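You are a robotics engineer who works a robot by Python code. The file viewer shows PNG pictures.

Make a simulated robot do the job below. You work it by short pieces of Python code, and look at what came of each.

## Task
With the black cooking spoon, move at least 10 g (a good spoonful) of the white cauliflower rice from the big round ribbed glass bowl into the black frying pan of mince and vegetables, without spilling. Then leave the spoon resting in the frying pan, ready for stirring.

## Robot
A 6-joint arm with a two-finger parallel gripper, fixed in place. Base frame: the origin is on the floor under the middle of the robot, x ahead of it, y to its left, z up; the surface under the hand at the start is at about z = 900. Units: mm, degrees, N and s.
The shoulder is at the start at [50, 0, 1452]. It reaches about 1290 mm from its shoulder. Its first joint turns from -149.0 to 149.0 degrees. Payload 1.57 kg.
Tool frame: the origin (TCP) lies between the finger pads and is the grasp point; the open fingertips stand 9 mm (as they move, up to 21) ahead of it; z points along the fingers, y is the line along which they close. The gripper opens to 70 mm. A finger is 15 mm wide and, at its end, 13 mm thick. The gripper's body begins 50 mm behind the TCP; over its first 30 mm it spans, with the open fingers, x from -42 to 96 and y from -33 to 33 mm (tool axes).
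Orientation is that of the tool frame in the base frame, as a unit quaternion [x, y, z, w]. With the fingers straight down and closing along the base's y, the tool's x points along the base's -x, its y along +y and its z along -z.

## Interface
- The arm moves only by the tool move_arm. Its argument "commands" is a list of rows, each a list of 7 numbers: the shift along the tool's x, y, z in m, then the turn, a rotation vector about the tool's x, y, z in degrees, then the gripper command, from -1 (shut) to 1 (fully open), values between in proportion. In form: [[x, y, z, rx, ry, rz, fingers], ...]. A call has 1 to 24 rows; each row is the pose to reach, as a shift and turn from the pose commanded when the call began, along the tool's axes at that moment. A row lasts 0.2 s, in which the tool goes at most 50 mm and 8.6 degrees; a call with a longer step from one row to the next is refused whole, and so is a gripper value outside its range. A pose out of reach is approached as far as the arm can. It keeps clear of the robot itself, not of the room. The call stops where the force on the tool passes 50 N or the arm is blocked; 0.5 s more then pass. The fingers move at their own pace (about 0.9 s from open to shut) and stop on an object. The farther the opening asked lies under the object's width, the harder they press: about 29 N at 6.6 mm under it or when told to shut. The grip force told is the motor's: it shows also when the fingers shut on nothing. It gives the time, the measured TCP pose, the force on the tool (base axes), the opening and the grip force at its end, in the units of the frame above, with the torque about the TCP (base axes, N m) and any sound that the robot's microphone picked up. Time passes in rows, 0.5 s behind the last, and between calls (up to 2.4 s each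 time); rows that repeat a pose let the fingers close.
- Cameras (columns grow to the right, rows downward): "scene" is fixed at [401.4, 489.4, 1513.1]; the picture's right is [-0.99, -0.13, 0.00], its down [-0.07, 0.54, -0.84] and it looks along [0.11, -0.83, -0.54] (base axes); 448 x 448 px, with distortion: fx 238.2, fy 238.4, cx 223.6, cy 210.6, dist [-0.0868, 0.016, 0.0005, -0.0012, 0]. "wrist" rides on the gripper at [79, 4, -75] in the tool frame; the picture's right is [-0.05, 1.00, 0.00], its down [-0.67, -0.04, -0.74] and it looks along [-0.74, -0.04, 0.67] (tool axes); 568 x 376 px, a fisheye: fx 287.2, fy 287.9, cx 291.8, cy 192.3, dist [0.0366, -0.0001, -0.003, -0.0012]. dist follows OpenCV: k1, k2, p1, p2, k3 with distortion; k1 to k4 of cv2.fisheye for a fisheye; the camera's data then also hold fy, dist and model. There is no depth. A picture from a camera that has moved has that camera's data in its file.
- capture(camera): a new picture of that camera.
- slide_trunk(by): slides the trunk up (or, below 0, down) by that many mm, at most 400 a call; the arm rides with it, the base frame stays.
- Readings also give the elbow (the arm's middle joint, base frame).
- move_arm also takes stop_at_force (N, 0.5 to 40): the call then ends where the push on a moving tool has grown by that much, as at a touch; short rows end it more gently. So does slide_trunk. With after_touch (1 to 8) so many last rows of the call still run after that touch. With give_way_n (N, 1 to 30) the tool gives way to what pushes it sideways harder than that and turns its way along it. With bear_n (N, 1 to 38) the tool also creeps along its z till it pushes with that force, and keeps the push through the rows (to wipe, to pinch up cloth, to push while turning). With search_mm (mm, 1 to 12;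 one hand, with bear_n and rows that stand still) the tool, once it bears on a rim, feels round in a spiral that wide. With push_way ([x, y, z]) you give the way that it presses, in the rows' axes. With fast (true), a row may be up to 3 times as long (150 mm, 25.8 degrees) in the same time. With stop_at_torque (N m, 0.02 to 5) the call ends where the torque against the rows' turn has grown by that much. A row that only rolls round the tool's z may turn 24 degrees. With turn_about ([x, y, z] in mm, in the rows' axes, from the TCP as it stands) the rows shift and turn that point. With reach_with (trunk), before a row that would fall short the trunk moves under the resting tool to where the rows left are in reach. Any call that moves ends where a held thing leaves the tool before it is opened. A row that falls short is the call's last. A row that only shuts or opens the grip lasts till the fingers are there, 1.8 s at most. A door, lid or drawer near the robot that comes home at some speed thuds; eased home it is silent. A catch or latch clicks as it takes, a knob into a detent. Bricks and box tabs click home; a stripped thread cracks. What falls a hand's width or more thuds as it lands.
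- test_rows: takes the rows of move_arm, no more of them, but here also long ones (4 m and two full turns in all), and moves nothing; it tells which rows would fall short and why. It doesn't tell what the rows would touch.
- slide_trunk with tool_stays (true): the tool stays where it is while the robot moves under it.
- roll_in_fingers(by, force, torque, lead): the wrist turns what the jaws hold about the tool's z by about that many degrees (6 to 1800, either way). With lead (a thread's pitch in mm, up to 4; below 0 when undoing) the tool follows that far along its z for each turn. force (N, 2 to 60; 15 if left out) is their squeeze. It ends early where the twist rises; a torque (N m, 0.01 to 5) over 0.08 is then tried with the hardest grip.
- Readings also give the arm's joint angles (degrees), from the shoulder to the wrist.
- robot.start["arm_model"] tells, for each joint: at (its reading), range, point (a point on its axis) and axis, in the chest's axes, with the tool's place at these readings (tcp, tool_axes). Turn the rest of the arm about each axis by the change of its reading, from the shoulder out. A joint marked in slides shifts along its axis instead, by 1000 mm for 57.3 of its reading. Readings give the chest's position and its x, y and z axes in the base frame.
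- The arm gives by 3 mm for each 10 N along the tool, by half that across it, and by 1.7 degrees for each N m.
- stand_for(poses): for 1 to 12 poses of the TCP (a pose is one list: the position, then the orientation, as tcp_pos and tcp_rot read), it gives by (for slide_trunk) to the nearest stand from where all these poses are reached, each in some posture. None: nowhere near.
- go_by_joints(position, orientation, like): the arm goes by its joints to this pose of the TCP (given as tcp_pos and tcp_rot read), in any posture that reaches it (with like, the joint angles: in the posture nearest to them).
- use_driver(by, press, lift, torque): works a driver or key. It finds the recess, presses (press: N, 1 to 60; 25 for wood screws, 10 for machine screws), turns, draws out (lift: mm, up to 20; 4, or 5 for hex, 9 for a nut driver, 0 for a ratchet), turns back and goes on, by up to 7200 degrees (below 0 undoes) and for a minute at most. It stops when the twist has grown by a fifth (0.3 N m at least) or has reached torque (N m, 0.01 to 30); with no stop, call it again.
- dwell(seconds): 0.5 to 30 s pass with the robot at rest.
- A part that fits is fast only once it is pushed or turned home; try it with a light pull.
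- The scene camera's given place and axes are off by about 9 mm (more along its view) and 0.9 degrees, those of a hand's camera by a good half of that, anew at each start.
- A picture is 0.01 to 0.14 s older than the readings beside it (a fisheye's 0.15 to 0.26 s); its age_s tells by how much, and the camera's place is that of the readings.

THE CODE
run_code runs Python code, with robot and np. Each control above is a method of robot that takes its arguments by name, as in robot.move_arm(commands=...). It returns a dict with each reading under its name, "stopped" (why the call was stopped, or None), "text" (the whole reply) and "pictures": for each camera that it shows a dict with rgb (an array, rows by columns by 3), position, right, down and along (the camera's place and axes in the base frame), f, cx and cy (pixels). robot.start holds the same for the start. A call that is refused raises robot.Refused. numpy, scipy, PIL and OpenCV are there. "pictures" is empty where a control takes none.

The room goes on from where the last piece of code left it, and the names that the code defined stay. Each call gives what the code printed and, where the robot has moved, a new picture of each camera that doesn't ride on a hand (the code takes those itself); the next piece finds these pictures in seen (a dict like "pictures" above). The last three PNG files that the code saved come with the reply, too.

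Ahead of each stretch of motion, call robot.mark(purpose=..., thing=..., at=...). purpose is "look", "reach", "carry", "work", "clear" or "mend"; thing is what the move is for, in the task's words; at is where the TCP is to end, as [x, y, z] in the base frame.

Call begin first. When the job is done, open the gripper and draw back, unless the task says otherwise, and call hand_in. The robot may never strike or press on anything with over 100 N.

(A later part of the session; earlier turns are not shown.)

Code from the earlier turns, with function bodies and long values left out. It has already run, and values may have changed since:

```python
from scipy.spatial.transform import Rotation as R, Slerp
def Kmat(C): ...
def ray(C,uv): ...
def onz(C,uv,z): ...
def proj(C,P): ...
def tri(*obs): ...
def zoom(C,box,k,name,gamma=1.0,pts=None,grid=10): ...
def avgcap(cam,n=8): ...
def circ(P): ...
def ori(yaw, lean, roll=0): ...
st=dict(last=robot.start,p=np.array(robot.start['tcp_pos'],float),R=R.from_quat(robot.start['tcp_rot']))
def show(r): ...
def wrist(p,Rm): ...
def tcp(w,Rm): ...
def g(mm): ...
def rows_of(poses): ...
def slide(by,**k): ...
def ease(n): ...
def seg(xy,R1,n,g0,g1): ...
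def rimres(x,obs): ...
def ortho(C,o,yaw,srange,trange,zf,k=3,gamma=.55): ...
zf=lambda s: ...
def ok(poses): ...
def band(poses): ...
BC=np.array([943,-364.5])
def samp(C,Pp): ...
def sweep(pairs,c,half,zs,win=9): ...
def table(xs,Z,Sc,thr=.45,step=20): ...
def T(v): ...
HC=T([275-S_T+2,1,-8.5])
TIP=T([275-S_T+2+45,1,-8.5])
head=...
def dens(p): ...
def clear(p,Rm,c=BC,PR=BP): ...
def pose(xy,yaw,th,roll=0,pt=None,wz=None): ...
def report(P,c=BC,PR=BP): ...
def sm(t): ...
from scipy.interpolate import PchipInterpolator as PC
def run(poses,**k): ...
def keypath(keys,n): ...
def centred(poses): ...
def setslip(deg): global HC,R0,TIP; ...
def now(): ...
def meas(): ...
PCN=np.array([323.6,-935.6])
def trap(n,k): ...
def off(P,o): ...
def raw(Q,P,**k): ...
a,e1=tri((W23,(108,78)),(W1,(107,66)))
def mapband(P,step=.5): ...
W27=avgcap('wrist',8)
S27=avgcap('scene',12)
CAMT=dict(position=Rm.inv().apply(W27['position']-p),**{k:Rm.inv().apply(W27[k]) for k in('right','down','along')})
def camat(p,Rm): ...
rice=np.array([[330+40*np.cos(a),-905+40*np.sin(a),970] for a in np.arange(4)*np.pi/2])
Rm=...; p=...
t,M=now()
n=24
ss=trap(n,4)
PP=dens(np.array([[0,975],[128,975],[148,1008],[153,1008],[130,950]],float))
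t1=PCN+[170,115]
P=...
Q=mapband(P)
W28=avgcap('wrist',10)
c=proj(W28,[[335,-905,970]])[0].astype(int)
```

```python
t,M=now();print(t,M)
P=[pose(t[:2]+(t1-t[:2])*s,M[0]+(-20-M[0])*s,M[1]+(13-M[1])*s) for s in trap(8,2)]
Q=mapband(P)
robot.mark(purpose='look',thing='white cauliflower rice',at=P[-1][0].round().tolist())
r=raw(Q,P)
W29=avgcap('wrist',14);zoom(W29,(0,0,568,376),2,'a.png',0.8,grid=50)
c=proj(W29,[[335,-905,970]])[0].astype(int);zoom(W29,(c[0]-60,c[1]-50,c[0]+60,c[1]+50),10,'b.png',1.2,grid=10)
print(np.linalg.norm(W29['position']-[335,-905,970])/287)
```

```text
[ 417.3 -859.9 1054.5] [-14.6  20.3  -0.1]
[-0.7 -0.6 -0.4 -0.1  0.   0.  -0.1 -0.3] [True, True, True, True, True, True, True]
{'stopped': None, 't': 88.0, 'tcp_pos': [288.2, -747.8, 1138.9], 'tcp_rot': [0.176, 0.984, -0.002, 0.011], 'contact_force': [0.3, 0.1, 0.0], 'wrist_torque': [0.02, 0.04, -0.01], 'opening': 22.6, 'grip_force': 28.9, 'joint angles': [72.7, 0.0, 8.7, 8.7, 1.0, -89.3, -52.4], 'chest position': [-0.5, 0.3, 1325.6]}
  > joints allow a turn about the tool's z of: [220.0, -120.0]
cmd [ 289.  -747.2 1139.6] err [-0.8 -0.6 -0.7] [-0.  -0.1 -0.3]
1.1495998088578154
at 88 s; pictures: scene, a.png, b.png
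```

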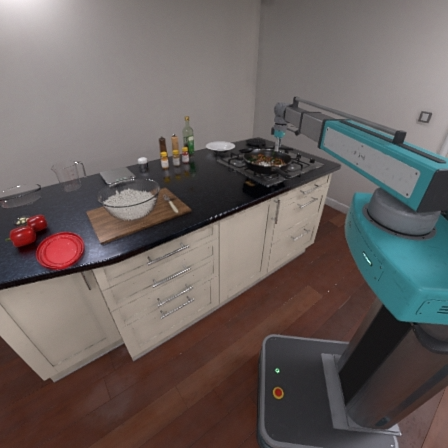

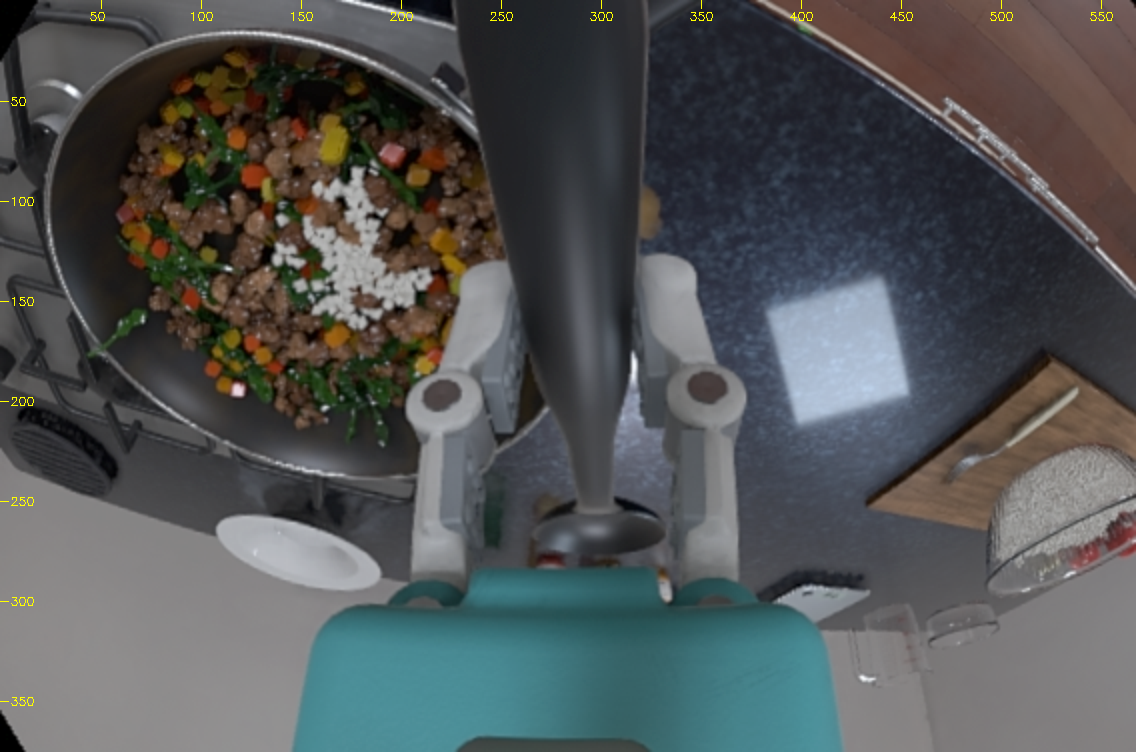

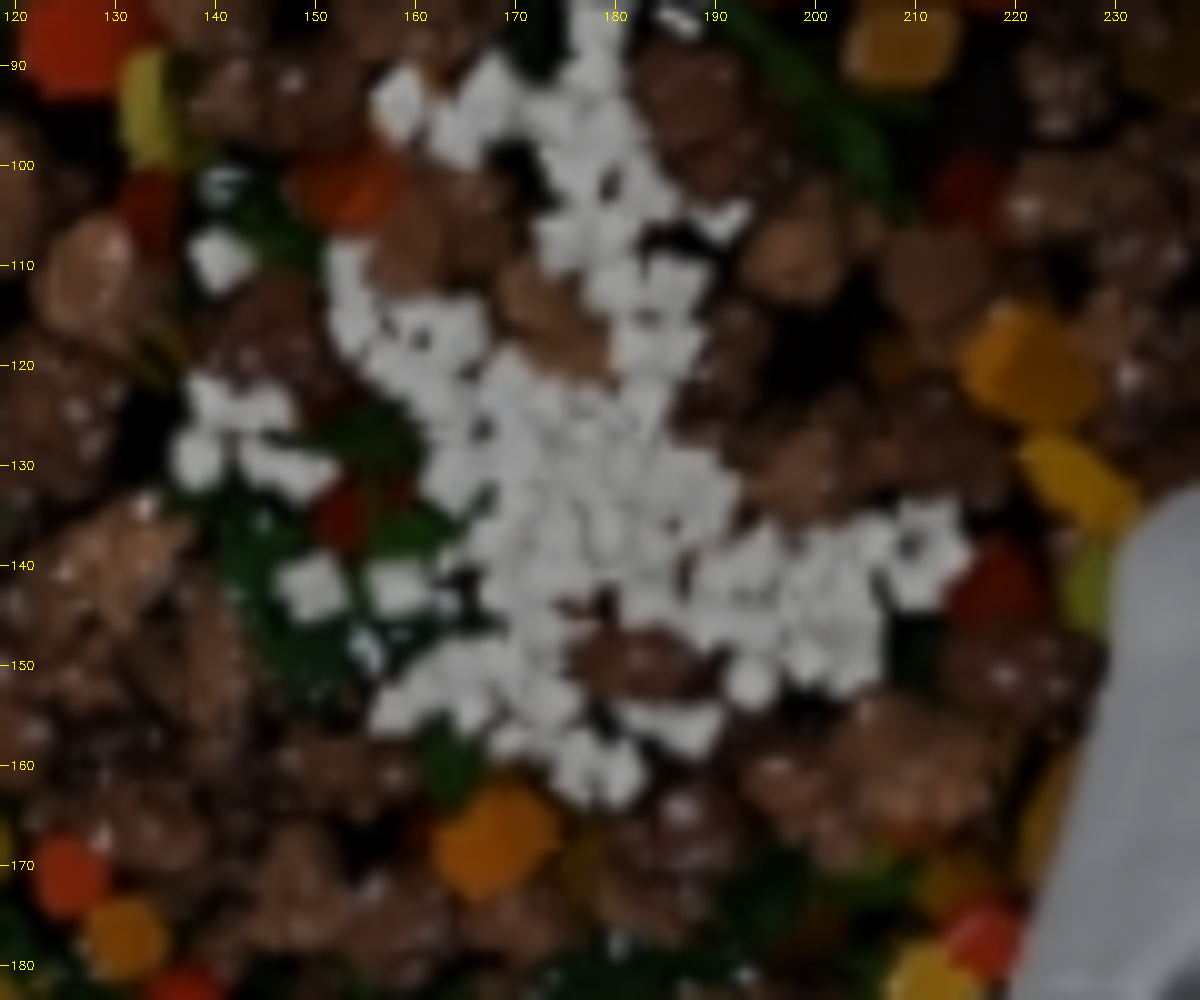

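```python
t,M=now();h0=(st['p']+st['R'].apply(HC))[:2];h1=np.array([815,-560.])
P=[pose(h0+(h1-h0)*s,M[0]+(-10-M[0])*s,M[1]+(0-M[1])*s,pt=HC) for s in trap(23,3)]
print(max(np.linalg.norm(a[0]-b[0]) for a,b in zip(P[:-1],P[1:])))
Q=mapband(P)
robot.mark(purpose='carry',thing='black cooking spoon',at=[730,-385,1062])
r=raw(Q,P)
W30=avgcap('wrist',10);zoom(W30,(0,0,568,376),2,'a.png',0.8,grid=50)
if not r['bad']:
    r=slide(1246-r['chest position'][2])
```

```text
20.721746062764662
[ 0.   0.   0.   0.2  0.4  0.5  0.3  0.1 -0.  -0.2 -0.4 -0.8 -1.4 -2.
 -2.5 -2.8 -2.8 -2.7 -2.5 -2.4 -2.3 -2.3 -2.3] [False, True, True, True, True, True, False]
{'stopped': None, 't': 91.8, 'tcp_pos': [540.3, -592.2, 1141.3], 'tcp_rot': [0.116, 0.989, -0.008, 0.09], 'contact_force': [1.1, -0.1, -0.6], 'wrist_torque': [0.03, 0.05, 0.02], 'opening': 22.6, 'grip_force': 28.8, 'joint angles': [52.0, 0.0, 7.5, 7.5, 6.8, -81.9, -39.2], 'chest position': [-0.4, 0.2, 1325.9]}
  > out of reach, approached as far as the arm can: row 17 (row 17: the arm can't take that pose from this posture; short by 21.0 mm and 1.0 degrees)
  > joints allow a turn about the tool's z of: [210.0, -130.0]
cmd [ 540.3 -592.2 1141.3] err [0. 0. 0.] [0. 0. 0.]
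at 92 s; pictures: scene, a.png
```

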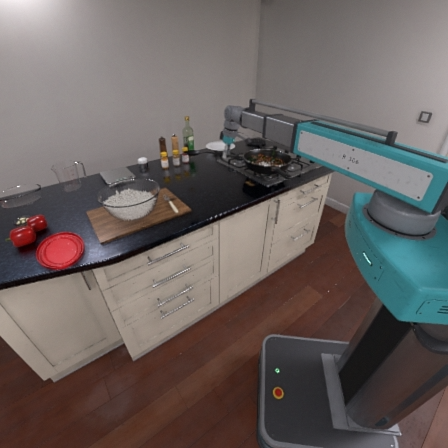

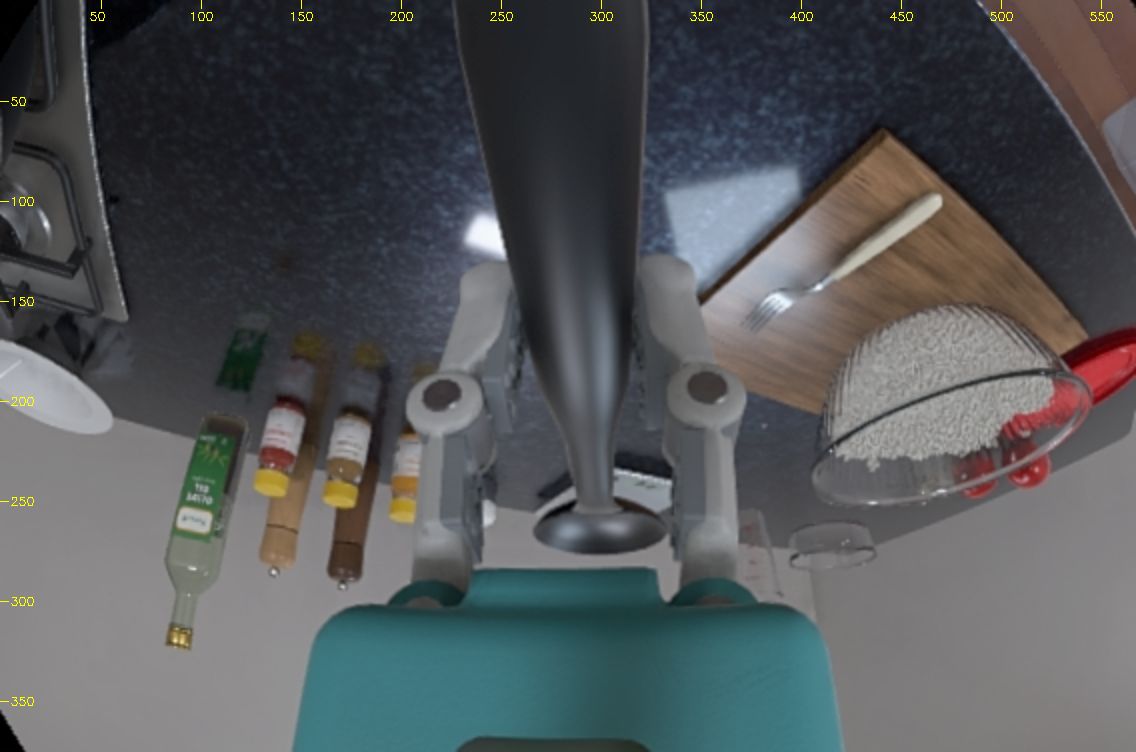

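```python
robot.mark(purpose='carry',thing='black cooking spoon',at=[730,-385,1062])
r=slide(1246-1325.5)
W31=avgcap('wrist',10);zoom(W31,(380,150,560,300),6,'a.png',0.9,grid=20);zoom(W30,(380,120,560,270),6,'b.png',0.9,grid=20)
def edges(f):
    g0=[x for x in np.arange(-6,6.1,1.5) if f(x)];assert g0
    out=[]
    for a,b in ((min(g0),min(g0)-1.5),(max(g0),max(g0)+1.5)):
        for i in range(4):
            m=(a+b)/2
            if f(m):a=m
            else:b=m
        out.append((a+b)/2)
    return out
def calib():
    E=[edges(lambda dz:ok([(st['p']+[e[0]*k*6,e[1]*k*6,dz],st['R'],-1) for k in (1,2,3)])) for e in ((1,0),(-1,0),(0,1),(0,-1))]
    c0=np.mean(E);print('short',np.round(E,1).tolist())
    a=[]
    for e in ((1,0),(0,1)):
        m=[edges(lambda dz:ok([(st['p']+[sg*e[0]*k*40,sg*e[1]*k*40,c0+dz*k/5],st['R'],-1) for k in range(1,6)])) for sg in (1,-1)]
        print(e,np.round(m,1).tolist());a.append((np.mean(m[0])-np.mean(m[1]))/400)
    print('c0 %.2f slope/m'%c0,np.array(a)*1000);return c0,np.array(a)
c0,sl=calib()
table(*sweep([(W30,W31)],BC,120,np.arange(940,1025,1.5)),thr=.35)
```

```text
{'stopped': None, 't': 93.2, 'tcp_pos': [539.9, -592.0, 1062.1], 'tcp_rot': [0.115, 0.989, -0.008, 0.09], 'contact_force': [-0.4, 0.3, -0.4], 'wrist_torque': [0.02, 0.04, 0.01], 'opening': 22.6, 'grip_force': 28.6, 'joint angles': [52.0, 0.0, 7.5, 7.5, 6.8, -81.9, -39.2], 'chest position': [-0.1, 0.3, 1244.0]}
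short [[-2.5, 2.1], [-2.4, 2.2], [-2.5, 2.2], [-2.5, 2.1]]
(1, 0) [[-1.5, 2.7], [-0.1, 4.2]]
(0, 1) [[0.0, 4.4], [-1.8, 2.5]]
c0 -0.15 slope/m [-3.6  4.7]
dy\dx  -120  -100   -80   -60   -40   -20     0    20    40    60    80   100   120
  120     .     .  1021  1018   989   983  1001  1004  1001   998   995   991   988
  100     .  1004  1022  1019   992     .   997   991   985  1001   994   989   980
   80   995   992   988     .     .   979     .   992     .   998   988   991   983
   60  1000   967   977     .     .  1024   976   974     .   982   992   992   992
   40   970   967   970     .  1010  1007   976   973  1022   982   979   988   986
   20   971   940     .     .     .     .   977   967   964   961   991   988   986
    0   971   973     .   941  1018   961     .   943     .  1015   980   988   985
  -20  1015  1015     .     .     .     .     .     .     .  1015   983  1007  1004
  -40  1015  1015     .     .     .     .  1015  1024  1018  1015  1010   988   980
  -60     .     .     .     .     .     .     .     .  1019  1015   991   988   983
  -80   980     .  1015     .     .     .     .     .  1021  1018   979   956  1018
 -100     .  1024  1024     .     .     .     .     .     .  1012  1006  1001  1015
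 -120  1019  1000  1024  1009  1021   967   958  1018  1021  1016  1007  1003  1015
at 93 s; pictures: scene, a.png, b.png
```

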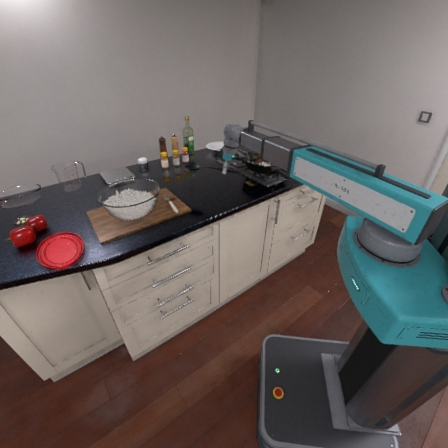

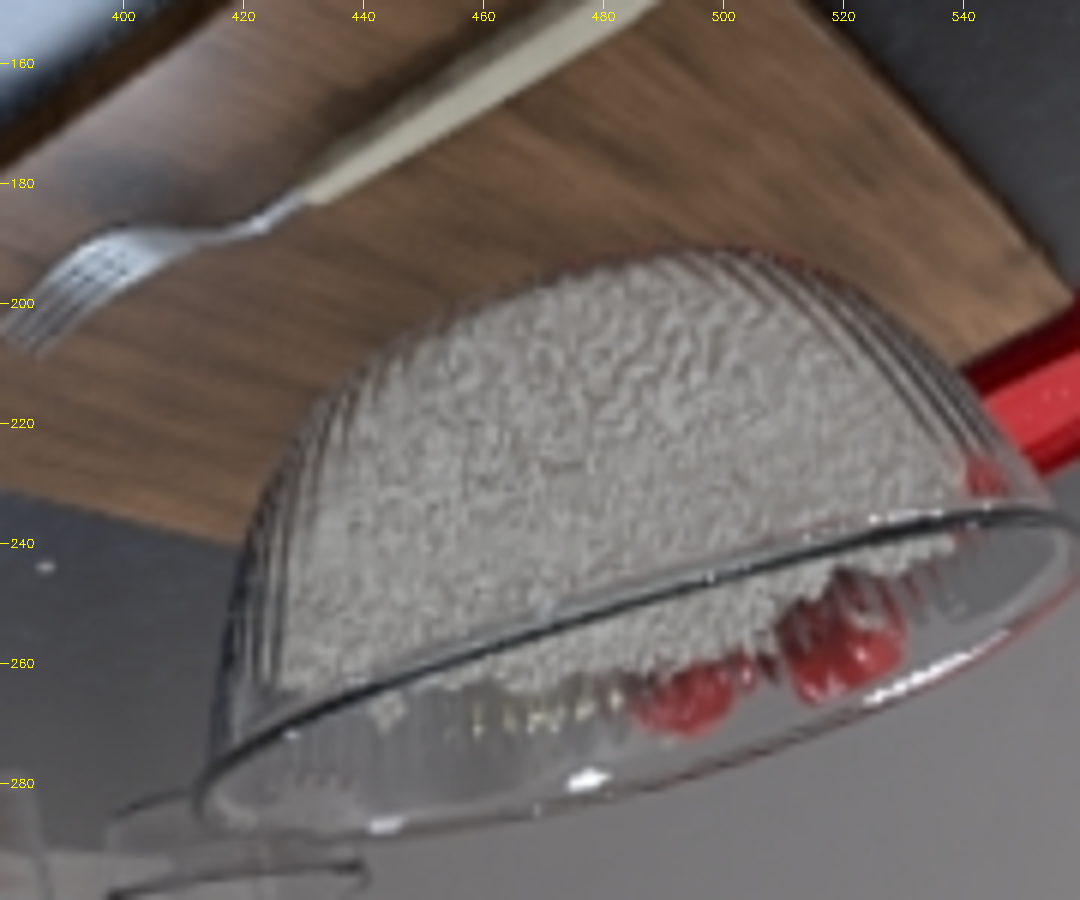

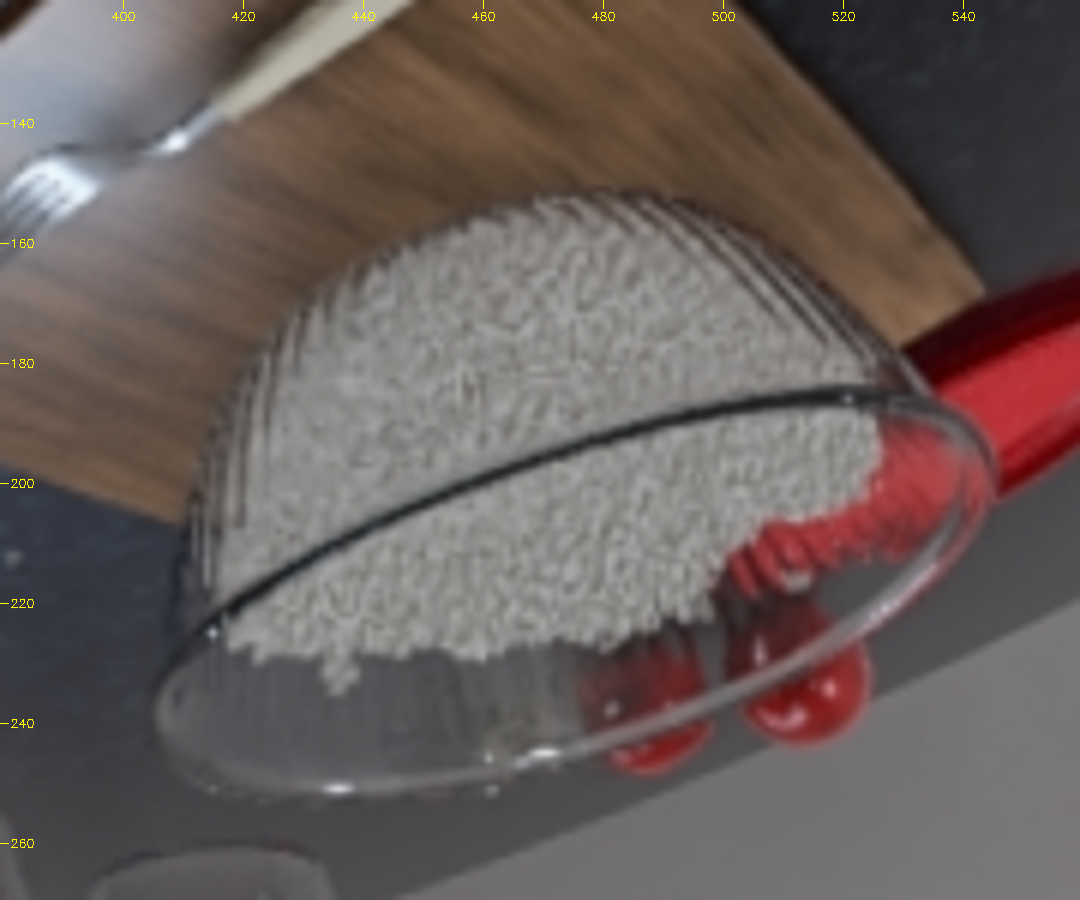

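```python
def applycal(c0,sl,wz):
    st['R']=R.from_rotvec([-sl[1],sl[0],0])*st['R'];st['wz']=wz
    st['p'][2]=tcp([0,0,wz],st['R'])[2]-c0
_pose=pose
def pose(xy,yaw,th,roll=0,pt=None,wz=None): return _pose(xy,yaw,th,roll,pt,st['wz'] if wz is None else wz)
p,Rm=meas();applycal(c0,sl,wrist(p,Rm)[2]);print(st['wz'])
def go(P,**k):
    n=len(P);v=np.mean([np.linalg.norm(a[0]-b[0]) for a,b in zip(P[:-1],P[1:])])/18
    o=np.interp(np.arange(n),[0,8,14,18,23],[0,0,-.7,-.7,-.4])*min(v,1)
    Q=off(P,o);m=[ok(off(Q,[d]*n)) for d in (-1.5,-1,-.5,0,.5,1,1.5)];print('test',m)
    assert m[3]
    return raw(Q,Q,**k)
YS=12.;DS=np.array([np.cos(np.radians(YS)),np.sin(np.radians(YS))])
t,M=now();print(t,M);n=22
P=[pose(t[:2]+(BC+16*DS-t[:2])*s,M[0]+(YS-M[0])*s,float(PC([0,.25,.5,1],[M[1],-2,-2,13])((i+1)/n))) for i,s in enumerate(trap(n,4))]
report(P)
assert min(min(clear(p,Rm)) for p,Rm,_ in P)>=11
robot.mark(purpose='carry',thing='black cooking spoon',at=P[-1][0].round().tolist())
r=go(P)
W32=avgcap('wrist',8)
a=np.linspace(0,2*np.pi,60)
zoom(W32,(120,110,470,310),4,'b.png',0.8,grid=50,pts=proj(W32,np.c_[BC[0]+135.4*np.cos(a),BC[1]+135.4*np.sin(a),0*a+1024]))
```

```text
1245.356602335144
[ 758.5 -642.9 1039.9] [-13.3   3.6   0.1]
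tcp [ 540.3 -591.6 1063.2] tip [ 759.1 -642.2 1046.6] headz 1048 clear [180, 234, 299] step 1
tcp [ 543.1 -588.3 1064.2] tip [ 762.6 -637.2 1053.1] headz 1054 clear [175, 230, 295] step 4
tcp [ 549.7 -581.2 1065.2] tip [ 770.2 -626.5 1058.8] headz 1058 clear [164, 219, 286] step 10
tcp [ 559.2 -571.5 1066. ] tip [ 780.8 -611.6 1063.1] headz 1062 clear [148, 203, 273] step 14
tcp [ 569.4 -561.3 1066.4] tip [ 791.9 -596.  1065.5] headz 1064 clear [130, 187, 260] step 14
tcp [ 579.7 -551.1 1066.5] tip [ 803.  -580.3 1065.8] headz 1064 clear [113, 171, 246] step 15
tcp [ 590.2 -540.9 1066.5] tip [ 814.1 -564.7 1065.8] headz 1064 clear [95, 154, 233] step 15
tcp [ 600.8 -530.8 1066.5] tip [ 825.2 -549.  1065.8] headz 1064 clear [79, 138, 220] step 15
tcp [ 611.5 -520.7 1066.5] tip [ 836.3 -533.4 1065.8] headz 1064 clear [63, 122, 206] step 15
tcp [ 622.4 -510.5 1066.5] tip [ 847.5 -517.7 1065.8] headz 1064 clear [50, 106, 193] step 15
tcp [ 633.4 -500.4 1066.5] tip [ 858.6 -502.1 1065.8] headz 1064 clear [39, 90, 180] step 15
tcp [ 644.6 -490.3 1066.3] tip [ 869.7 -486.4 1065. ] headz 1064 clear [29, 74, 166] step 15
tcp [ 655.9 -480.2 1065.9] tip [ 880.8 -470.7 1062.8] headz 1062 clear [22, 59, 153] step 15
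tcp [ 667.4 -470.  1065.2] tip [ 891.9 -455.1 1059.2] headz 1059 clear [17, 44, 140] step 15
tcp [ 679.1 -459.9 1064.4] tip [ 903.1 -439.4 1054.3] headz 1055 clear [15, 31, 127] step 16
tcp [ 691.  -449.7 1063.5] tip [ 914.2 -423.8 1048.5] headz 1050 clear [17, 22, 114] step 16
tcp [ 703.3 -439.5 1062.5] tip [ 925.3 -408.1 1041.7] headz 1044 clear [22, 18, 101] step 16
tcp [ 715.9 -429.1 1061.6] tip [ 936.4 -392.5 1034.2] headz 1038 clear [32, 17, 87] step 16
tcp [ 728.4 -419.2 1060.7] tip [ 947.  -377.6 1026.2] headz 1031 clear [44, 16, 74] step 16
tcp [ 738.1 -411.9 1059.9] tip [ 954.6 -366.9 1017.7] headz 1024 clear [53, 13, 64] step 12
tcp [ 743.6 -408.3 1059.4] tip [ 958.1 -362.  1009. ] headz 1017 clear [56, 10, 59] step 7
tcp [ 746.3 -407.3 1059.1] tip [ 958.7 -361.2 1000.2] headz 1010 clear [56, 7, 57] step 3
Traceback (most recent call last):
  File "code47", line 18, in <module>
    assert min(min(clear(p,Rm)) for p,Rm,_ in P)>=11
           ^^^^^^^^^^^^^^^^^^^^^^^^^^^^^^^^^^^^^^^^^
AssertionError
at 93 s; pictures: none, as the robot has not moved
```

```python
P=[pose(t[:2]+(BC+22*DS-t[:2])*s,M[0]+(YS-M[0])*s,float(PC([0,.25,.55,1],[M[1],-2,-2,10])((i+1)/n))) for i,s in enumerate(trap(n,4))]
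print(min(min(clear(p,Rm)) for p,Rm,_ in P))
robot.mark(purpose='carry',thing='black cooking spoon',at=P[-1][0].round().tolist())
r=go(P)
W32=avgcap('wrist',8)
a=np.linspace(0,2*np.pi,60)
zoom(W32,(120,110,470,310),4,'b.png',0.8,grid=50,pts=proj(W32,np.c_[BC[0]+135.4*np.cos(a),BC[1]+135.4*np.sin(a),0*a+1024]))
P=[pose(BC+x*DS,YS,th) for x,th in keypath([(0,22,10),(3,34,15),(6,46,20.5),(10,63,27),(14,82,29.5)],14)]
report(P)
```

```text
11
test [True, True, True, True, True, True, False]
{'stopped': None, 't': 97.9, 'tcp_pos': [746.1, -405.2, 1059.5], 'tcp_rot': [-0.107, 0.994, 0.007, 0.037], 'contact_force': [0.0, 0.2, -0.1], 'wrist_torque': [-0.02, 0.03, -0.01], 'opening': 22.6, 'grip_force': 28.7, 'joint angles': [30.9, 0.0, 9.0, 9.0, 3.1, -87.0, -43.1], 'chest position': [0.1, 0.3, 1244.4]}
  > joints allow a turn about the tool's z of: [210.0, -130.0]
cmd [ 749.4 -406.7 1059.2] err [-3.3  1.5  0.3] [ 0.4 -0.   0.3]
tcp [ 754.7 -405.5 1059.2] tip [ 968.4 -359.1 1005.6] headz 1015 clear [66, 10, 48] step 5
tcp [ 760.3 -404.4 1059.1] tip [ 972.3 -358.3  999.1] headz 1009 clear [69, 8, 43] step 6
tcp [ 766.  -403.1 1059.1] tip [ 976.3 -357.4  992.6] headz 1004 clear [69, 8, 38] step 6
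tcp [ 772.1 -401.9 1059.3] tip [ 980.1 -356.6  986. ] headz 999 clear [64, 7, 33] step 6
tcp [ 778.4 -400.5 1059.6] tip [ 984.  -355.8  979.5] headz 994 clear [58, 8, 28] step 6
tcp [ 785.  -399.1 1060.2] tip [ 988.  -354.9  973.4] headz 989 clear [52, 8, 23] step 7
tcp [ 791.8 -397.7 1060.9] tip [ 992.  -354.1  967.6] headz 985 clear [47, 10, 18] step 7
tcp [ 798.9 -396.1 1061.9] tip [ 996.1 -353.2  962. ] headz 980 clear [42, 12, 15] step 7
tcp [ 806.  -394.6 1062.9] tip [1000.3 -352.3  957.3] headz 977 clear [37, 15, 15] step 7
tcp [ 812.5 -393.3 1063.7] tip [1004.6 -351.4  954. ] headz 974 clear [32, 17, 16] step 7
tcp [ 818.6 -392.  1064.3] tip [1009.1 -350.5  951.6] headz 973 clear [28, 20, 17] step 6
tcp [ 824.7 -390.7 1064.9] tip [1013.7 -349.5  949.6] headz 971 clear [23, 23, 19] step 6
tcp [ 830.5 -389.4 1065.4] tip [1018.4 -348.5  948.2] headz 970 clear [19, 26, 21] step 6
tcp [ 836.  -388.3 1065.7] tip [1023.2 -347.5  947.5] headz 970 clear [15, 28, 23] step 6
at 98 s; pictures: scene, b.png
```

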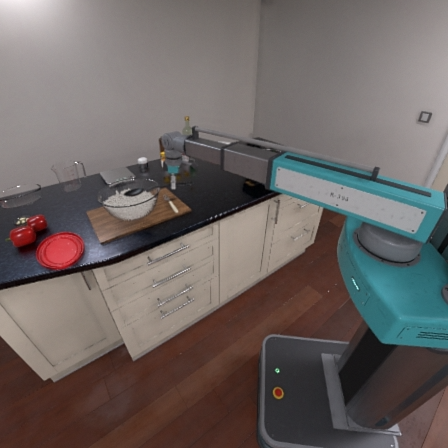

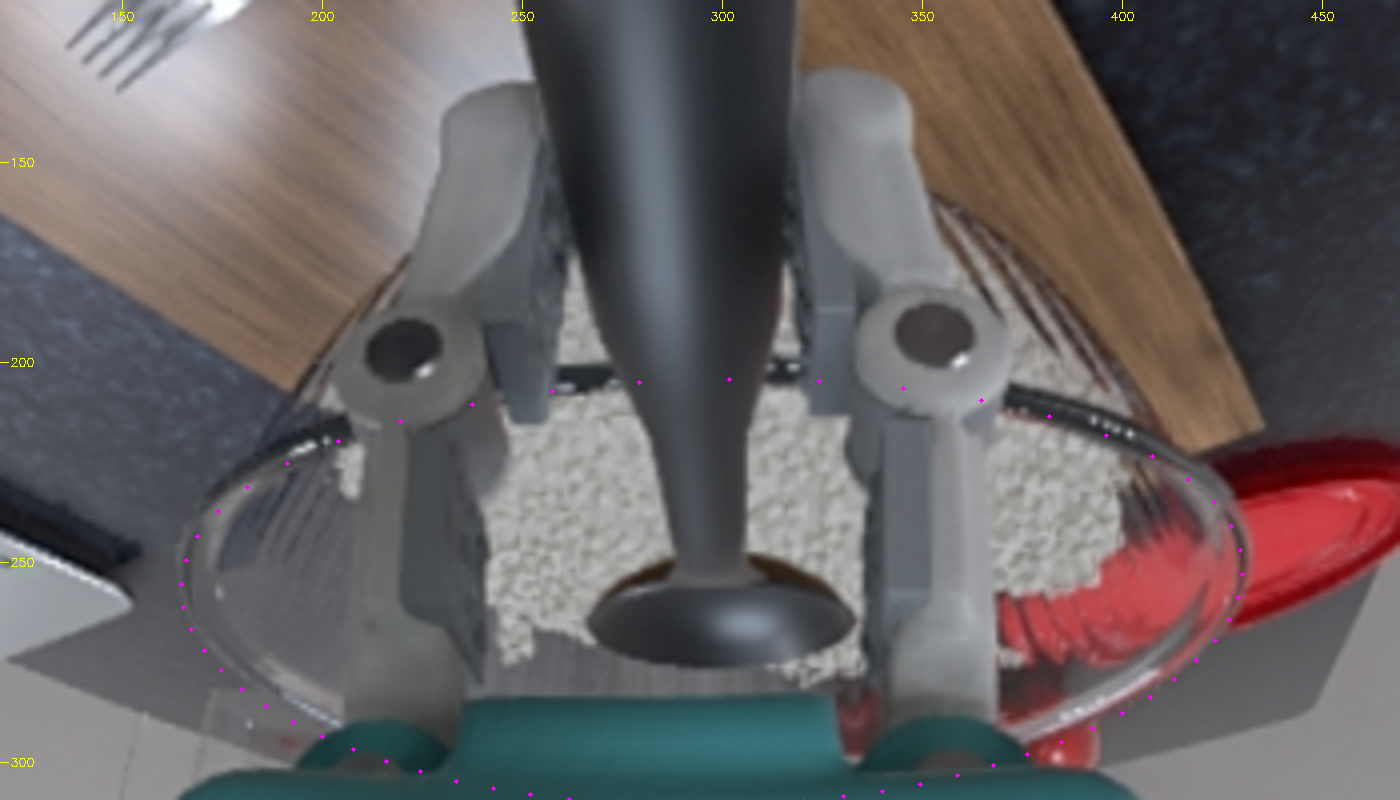

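```python
P=[pose(BC+x*DS,YS,th) for x,th in keypath([(0,22,10),(3,38,15),(6,50,20.5),(10,66,27.5),(14,84,30.5)],13)]
robot.mark(purpose='work',thing='white cauliflower rice',at=P[-1][0].round().tolist())
r=go(P,stop_at_force=4)
W33=avgcap('wrist',4);zoom(W33,(120,110,470,310),4,'a.png',0.8,grid=50)
if not r['bad']:
    P=[pose(BC+x*DS,YS,th) for x,th in keypath([(0,84,30.5),(5,92,24.5),(9,94,16.5),(13,84,8),(18,58,0),(22,43,-2),(23,42,-2)],23)]
    print([clear(p,Rm) for p,Rm,_ in P[::2]])
    robot.mark(purpose='work',thing='white cauliflower rice',at=P[-1][0].round().tolist())
    r=go(P)
    W34=avgcap('wrist',8);zoom(W34,(170,170,430,310),5,'b.png',0.8,grid=20)
    S34=avgcap('scene',14);p,Rm=meas();zoom(S34,(92,165,162,215),18,'c.png',0.9,pts=proj(S34,p+Rm.apply(T(head[-24:]))))
```

```text
test [True, True, True, True, True, True, True]
{'stopped': None, 't': 102.1, 'tcp_pos': [837.8, -385.5, 1065.6], 'tcp_rot': [-0.104, 0.985, -0.015, -0.138], 'contact_force': [-1.7, -0.5, 0.3], 'wrist_torque': [-0.01, -0.09, -0.04], 'opening': 22.6, 'grip_force': 28.8, 'joint angles': [24.1, 0.0, 12.5, 12.5, -9.6, -102.8, -37.2], 'chest position': [-0.1, 0.3, 1244.4]}
  > joints allow a turn about the tool's z of: [210.0, -130.0]
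cmd [ 840.  -387.4 1066.4] err [-2.2  1.9 -0.8] [ 0.  -0.3  0.1]
[[11, 30, 25], [12, 28, 23], [14, 24, 20], [19, 21, 16], [24, 18, 13], [33, 16, 12], [44, 16, 13], [58, 19, 16], [74, 22, 23], [86, 26, 30], [95, 28, 37], [92, 29, 40]]
test [True, True, True, True, True, True, False]
{'stopped': None, 't': 106.9, 'tcp_pos': [763.0, -402.6, 1066.7], 'tcp_rot': [-0.106, 0.984, 0.013, 0.141], 'contact_force': [-0.9, -0.1, 0.0], 'wrist_torque': [-0.02, 0.04, 0.01], 'opening': 22.6, 'grip_force': 29.4, 'joint angles': [32.0, 0.0, 8.6, 8.6, 11.4, -78.3, -45.4], 'chest position': [0.1, 0.3, 1243.9]}
  > joints allow a turn about the tool's z of: [210.0, -120.0]
cmd [ 764.1 -403.6 1066.4] err [-1.1  1.   0.3] [-0.2 -0.1  0.3]
at 107 s; pictures: scene, a.png, b.png, c.png
```

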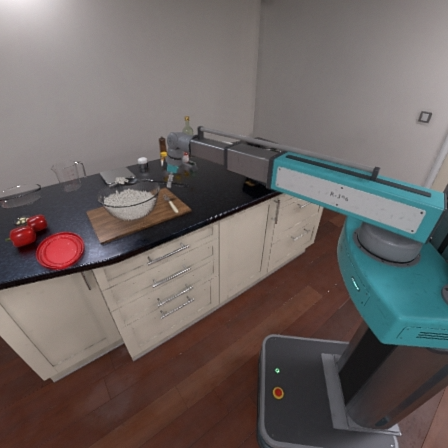

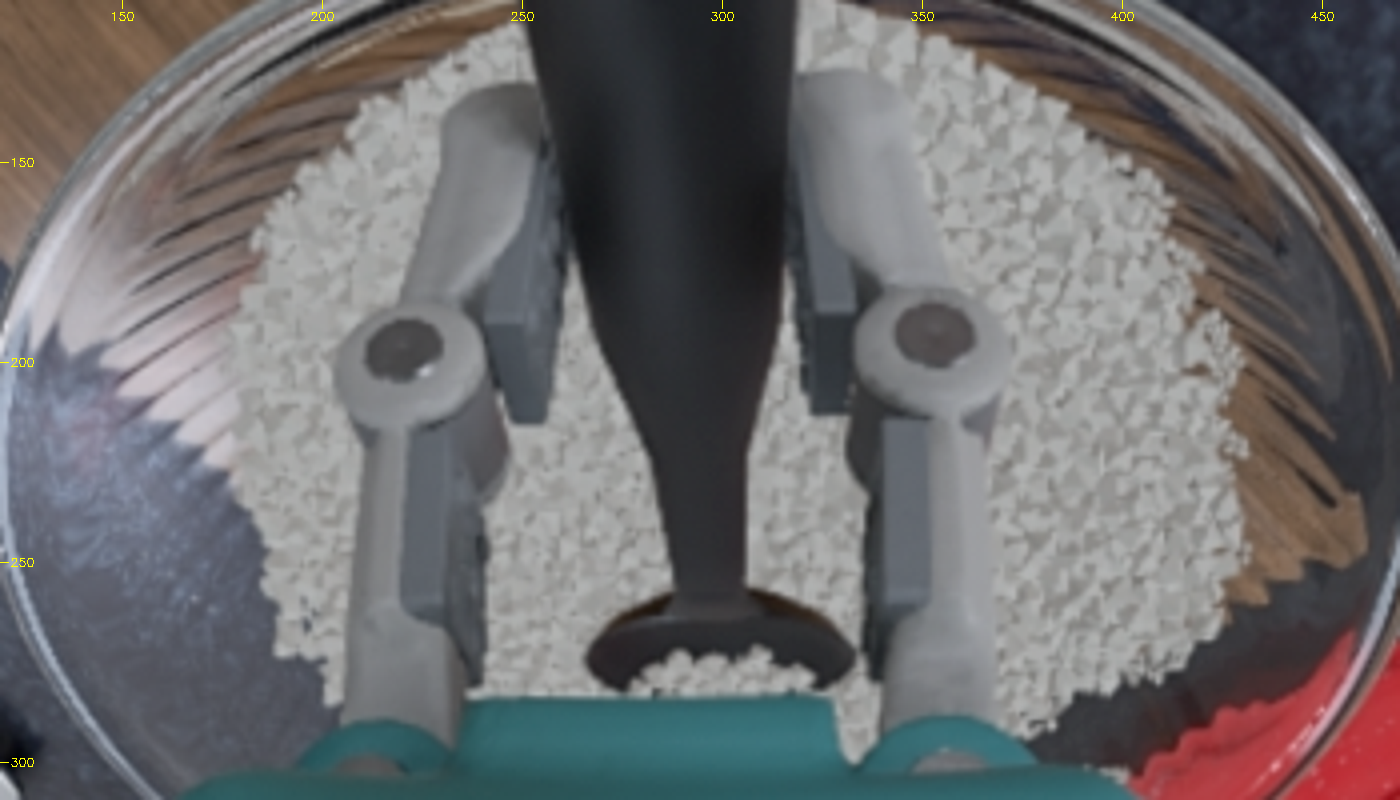

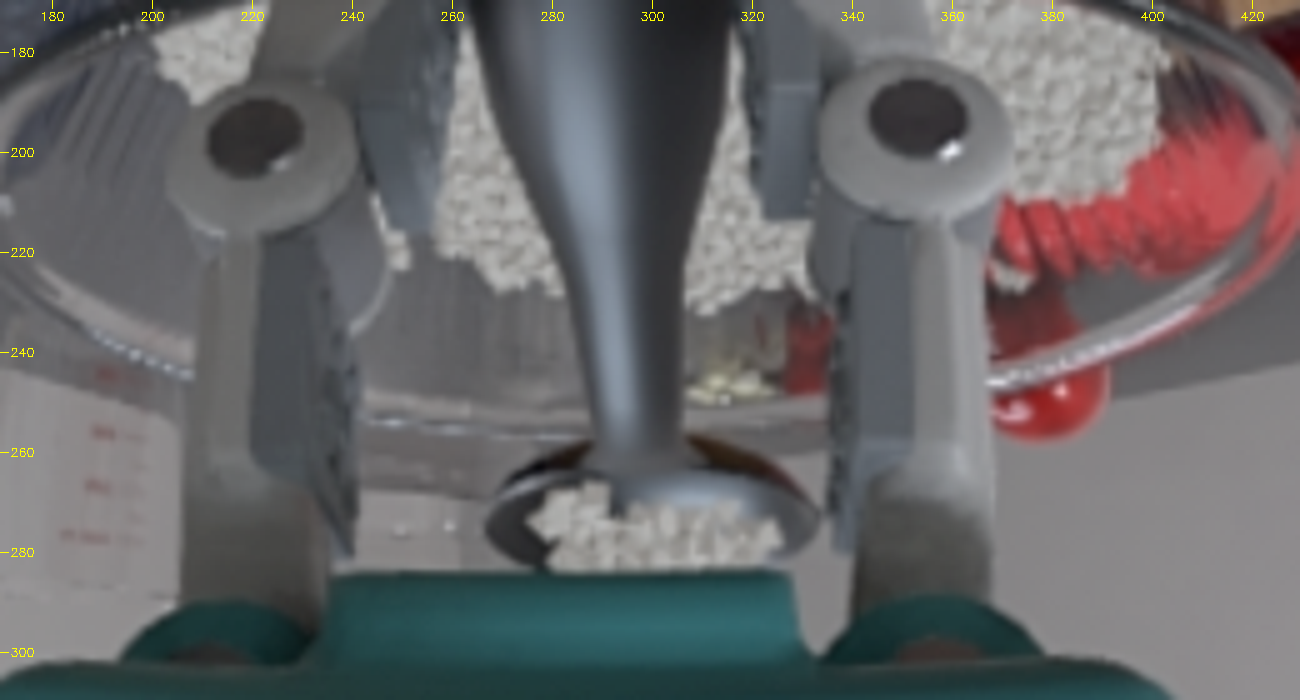

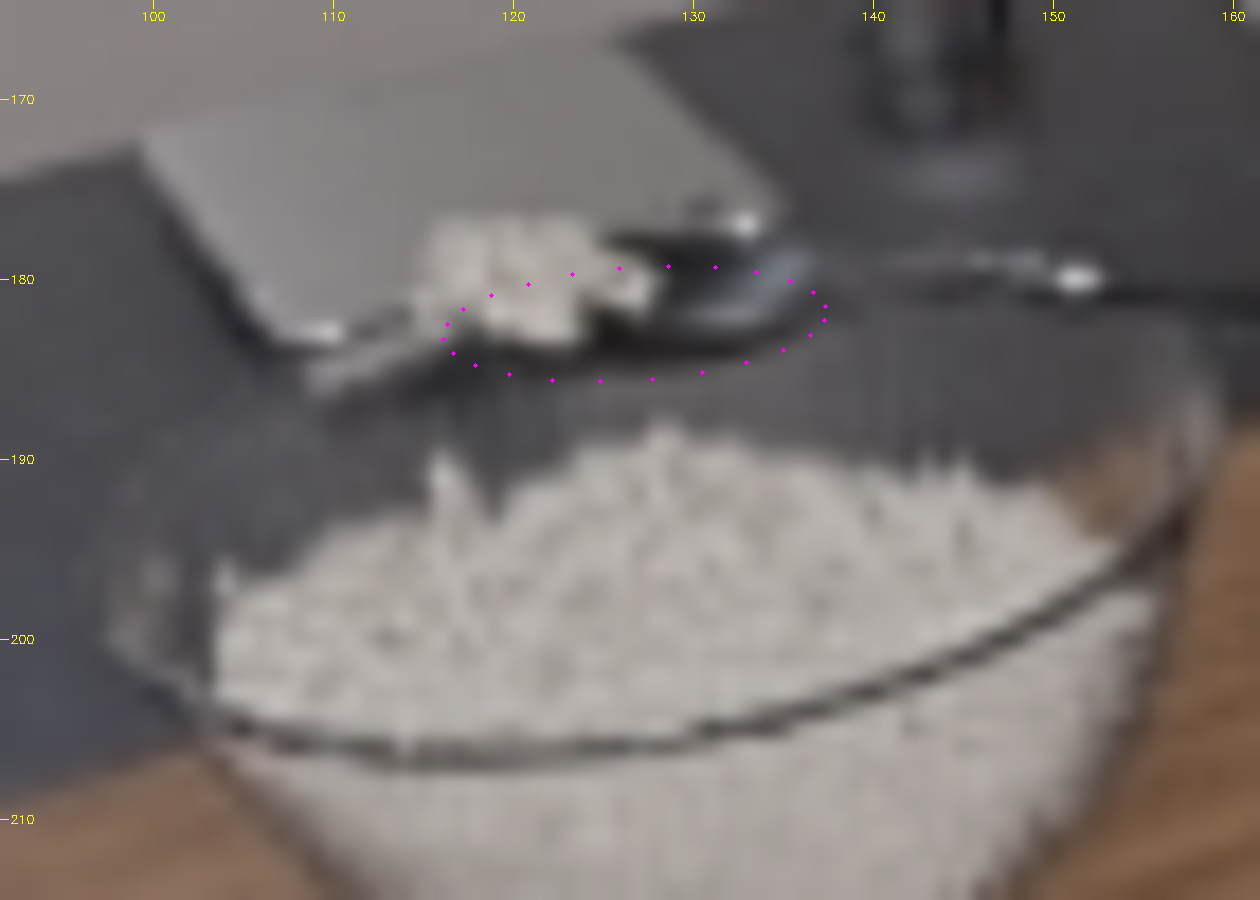

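```python
setslip(6.3)
robot.mark(purpose='carry',thing='white cauliflower rice',at=[106,-915,1130])
r=slide(72)
W35=avgcap('wrist',8);zoom(W35,(170,170,430,310),5,'b.png',0.8,grid=20)
S35=avgcap('scene',14);p,Rm=meas();zoom(S35,(92,150,162,215),16,'c.png',0.9,pts=proj(S35,p+Rm.apply(T(head[-24:]))))
c0,sl=calib();print(wrist(p,Rm))
```

```text
{'stopped': None, 't': 108.7, 'tcp_pos': [763.4, -402.3, 1138.6], 'tcp_rot': [-0.105, 0.985, 0.013, 0.139], 'contact_force': [0.0, -0.6, -1.3], 'wrist_torque': [-0.05, 0.09, 0.04], 'opening': 22.6, 'grip_force': 28.7, 'joint angles': [32.0, 0.0, 8.6, 8.6, 11.3, -78.3, -45.4], 'chest position': [0.4, 0.4, 1316.3]}
short [[-2.6, 2.2], [-2.6, 2.2], [-2.5, 2.2], [-2.5, 2.2]]
(1, 0) [[-0.9, 3.5], [-0.9, 3.5]]
(0, 1) [[-0.9, 3.5], [-0.8, 3.5]]
c0 -0.16 slope/m [ 0.  -0.1]
[ 712.9 -412.5 1317.6]
at 109 s; pictures: scene, b.png, c.png
```

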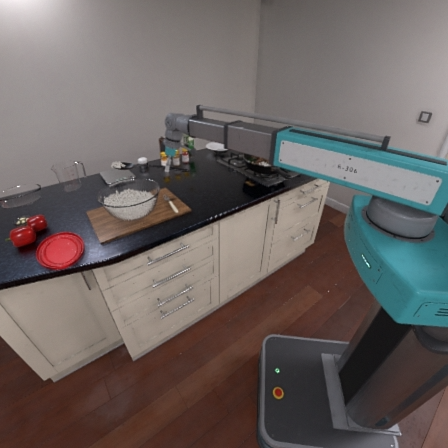

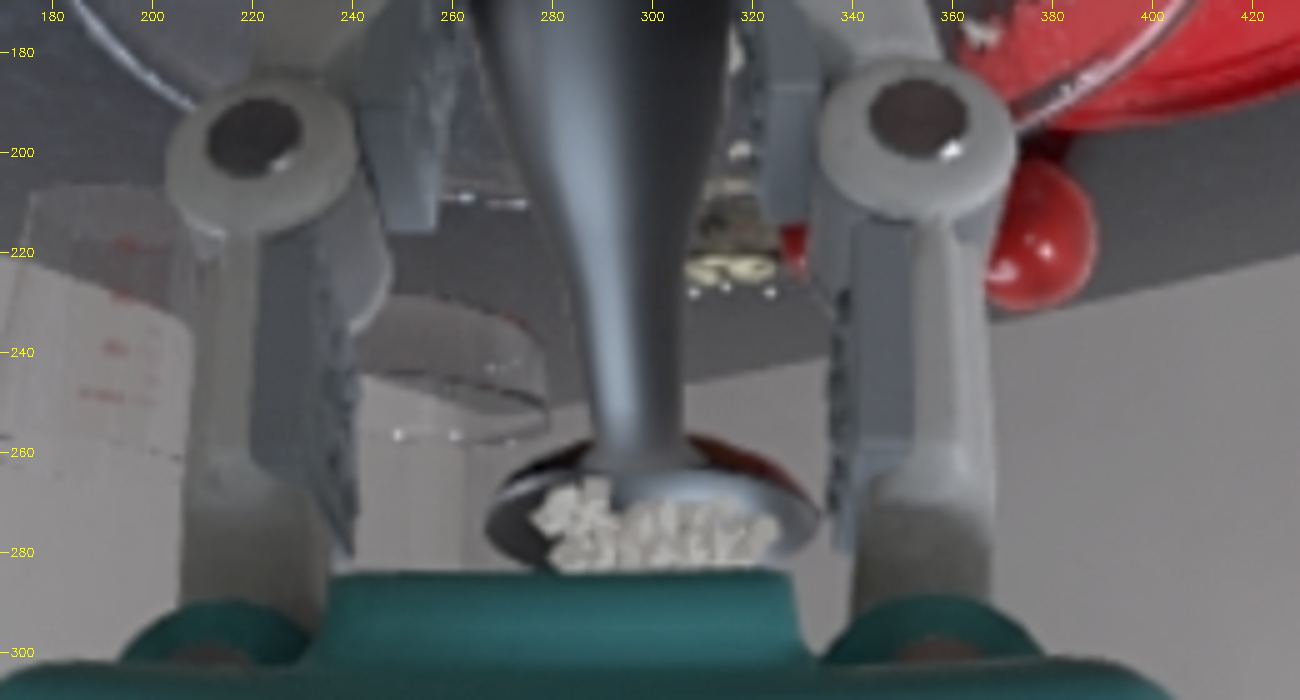

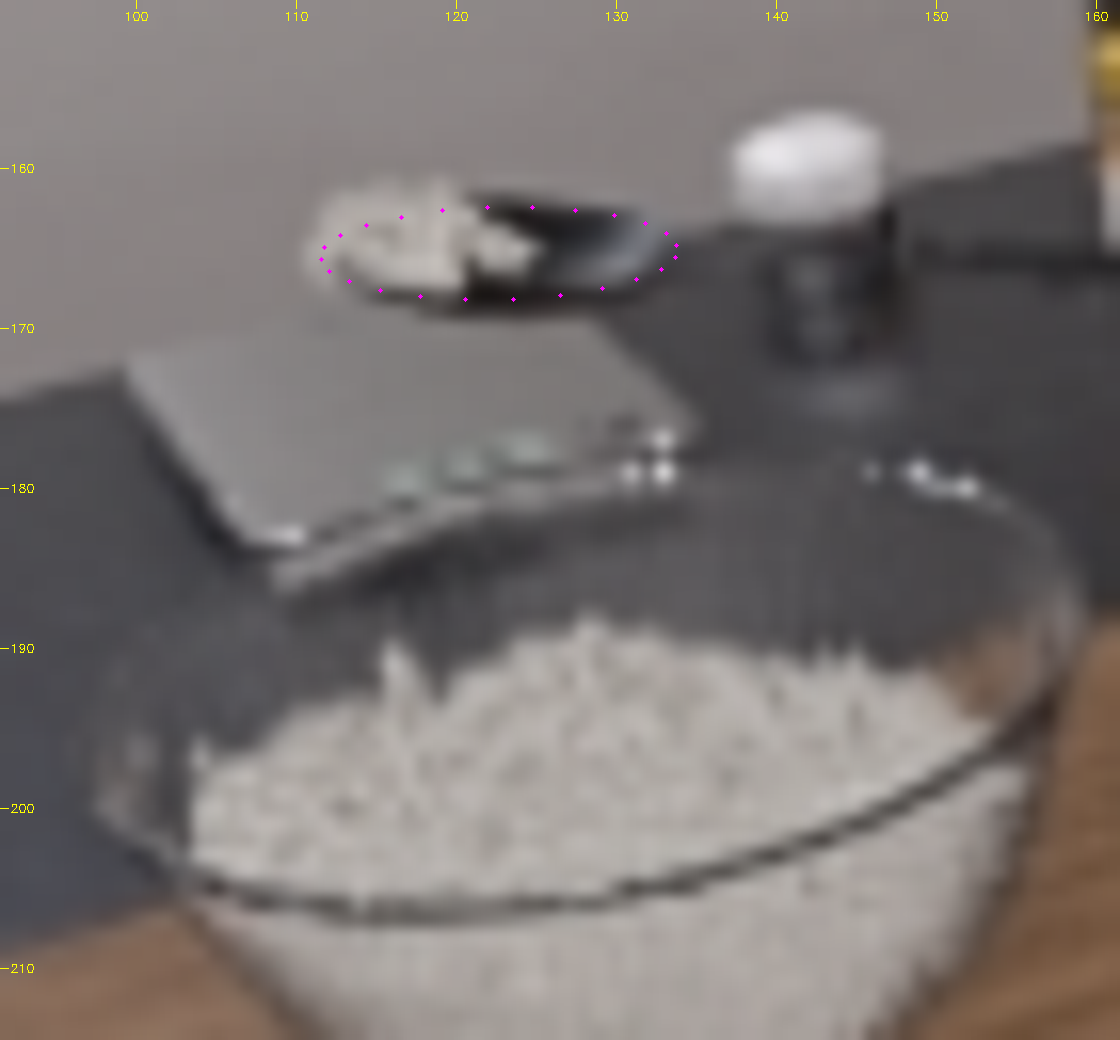

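```python
applycal(c0,sl,1317.6)
t,M=now();print(t,M);tE=PCN+[0,25];tM=t[:2]+(tE-t[:2])*.58
P=[pose(t[:2]+(tM-t[:2])*s,M[0]+(4-M[0])*s,M[1]) for s in trap(24,4)]
print(max(np.linalg.norm(a[0]-b[0]) for a,b in zip(P[:-1],P[1:])))
robot.mark(purpose='carry',thing='white cauliflower rice',at=pose(tE,0,12)[0].round().tolist())
r=go(P)
W36=avgcap('wrist',2);zoom(W36,(0,0,568,376),2,'a.png',0.8,grid=50)
if not r['bad']:
    n=22
    P=[pose(tM+(tE-tM)*s,4*(1-s),M[1]+(12-M[1])*sm(((i+1)/n-.65)/.35)) for i,s in enumerate(trap(n,4))]
    r=go(P)
    W37=avgcap('wrist',6);zoom(W37,(0,0,568,376),2,'b.png',0.8,grid=50)
S37=avgcap('scene',12);zoom(S37,(80,120,320,250),6,'c.png',0.7,grid=20)
```

```text
[ 983.9 -355.8 1148. ] [12.  -4.5  0. ]
24.293386701383252
test [False, True, True, True, True, False, False]
{'stopped': None, 't': 111.0, 'tcp_pos': [617.8, -512.2, 1138.8], 'tcp_rot': [-0.082, 0.986, 0.013, 0.142], 'contact_force': [1.4, 0.5, -0.6], 'wrist_torque': [0.01, 0.07, 0.0], 'opening': 22.6, 'grip_force': 28.5, 'joint angles': [45.3, 0.0, 7.3, 7.3, 13.6, -80.8, -55.9], 'chest position': [0.7, -0.8, 1316.6]}
  > out of reach, approached as far as the arm can: row 10 (row 10: the arm can't take that pose from this posture; short by 12.0 mm and 0.0 degrees)
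  > joints allow a turn about the tool's z of: [220.0, -110.0]
cmd [ 617.8 -512.2 1138.8] err [0. 0. 0.] [0. 0. 0.]
at 111 s; pictures: scene, a.png, c.png
```

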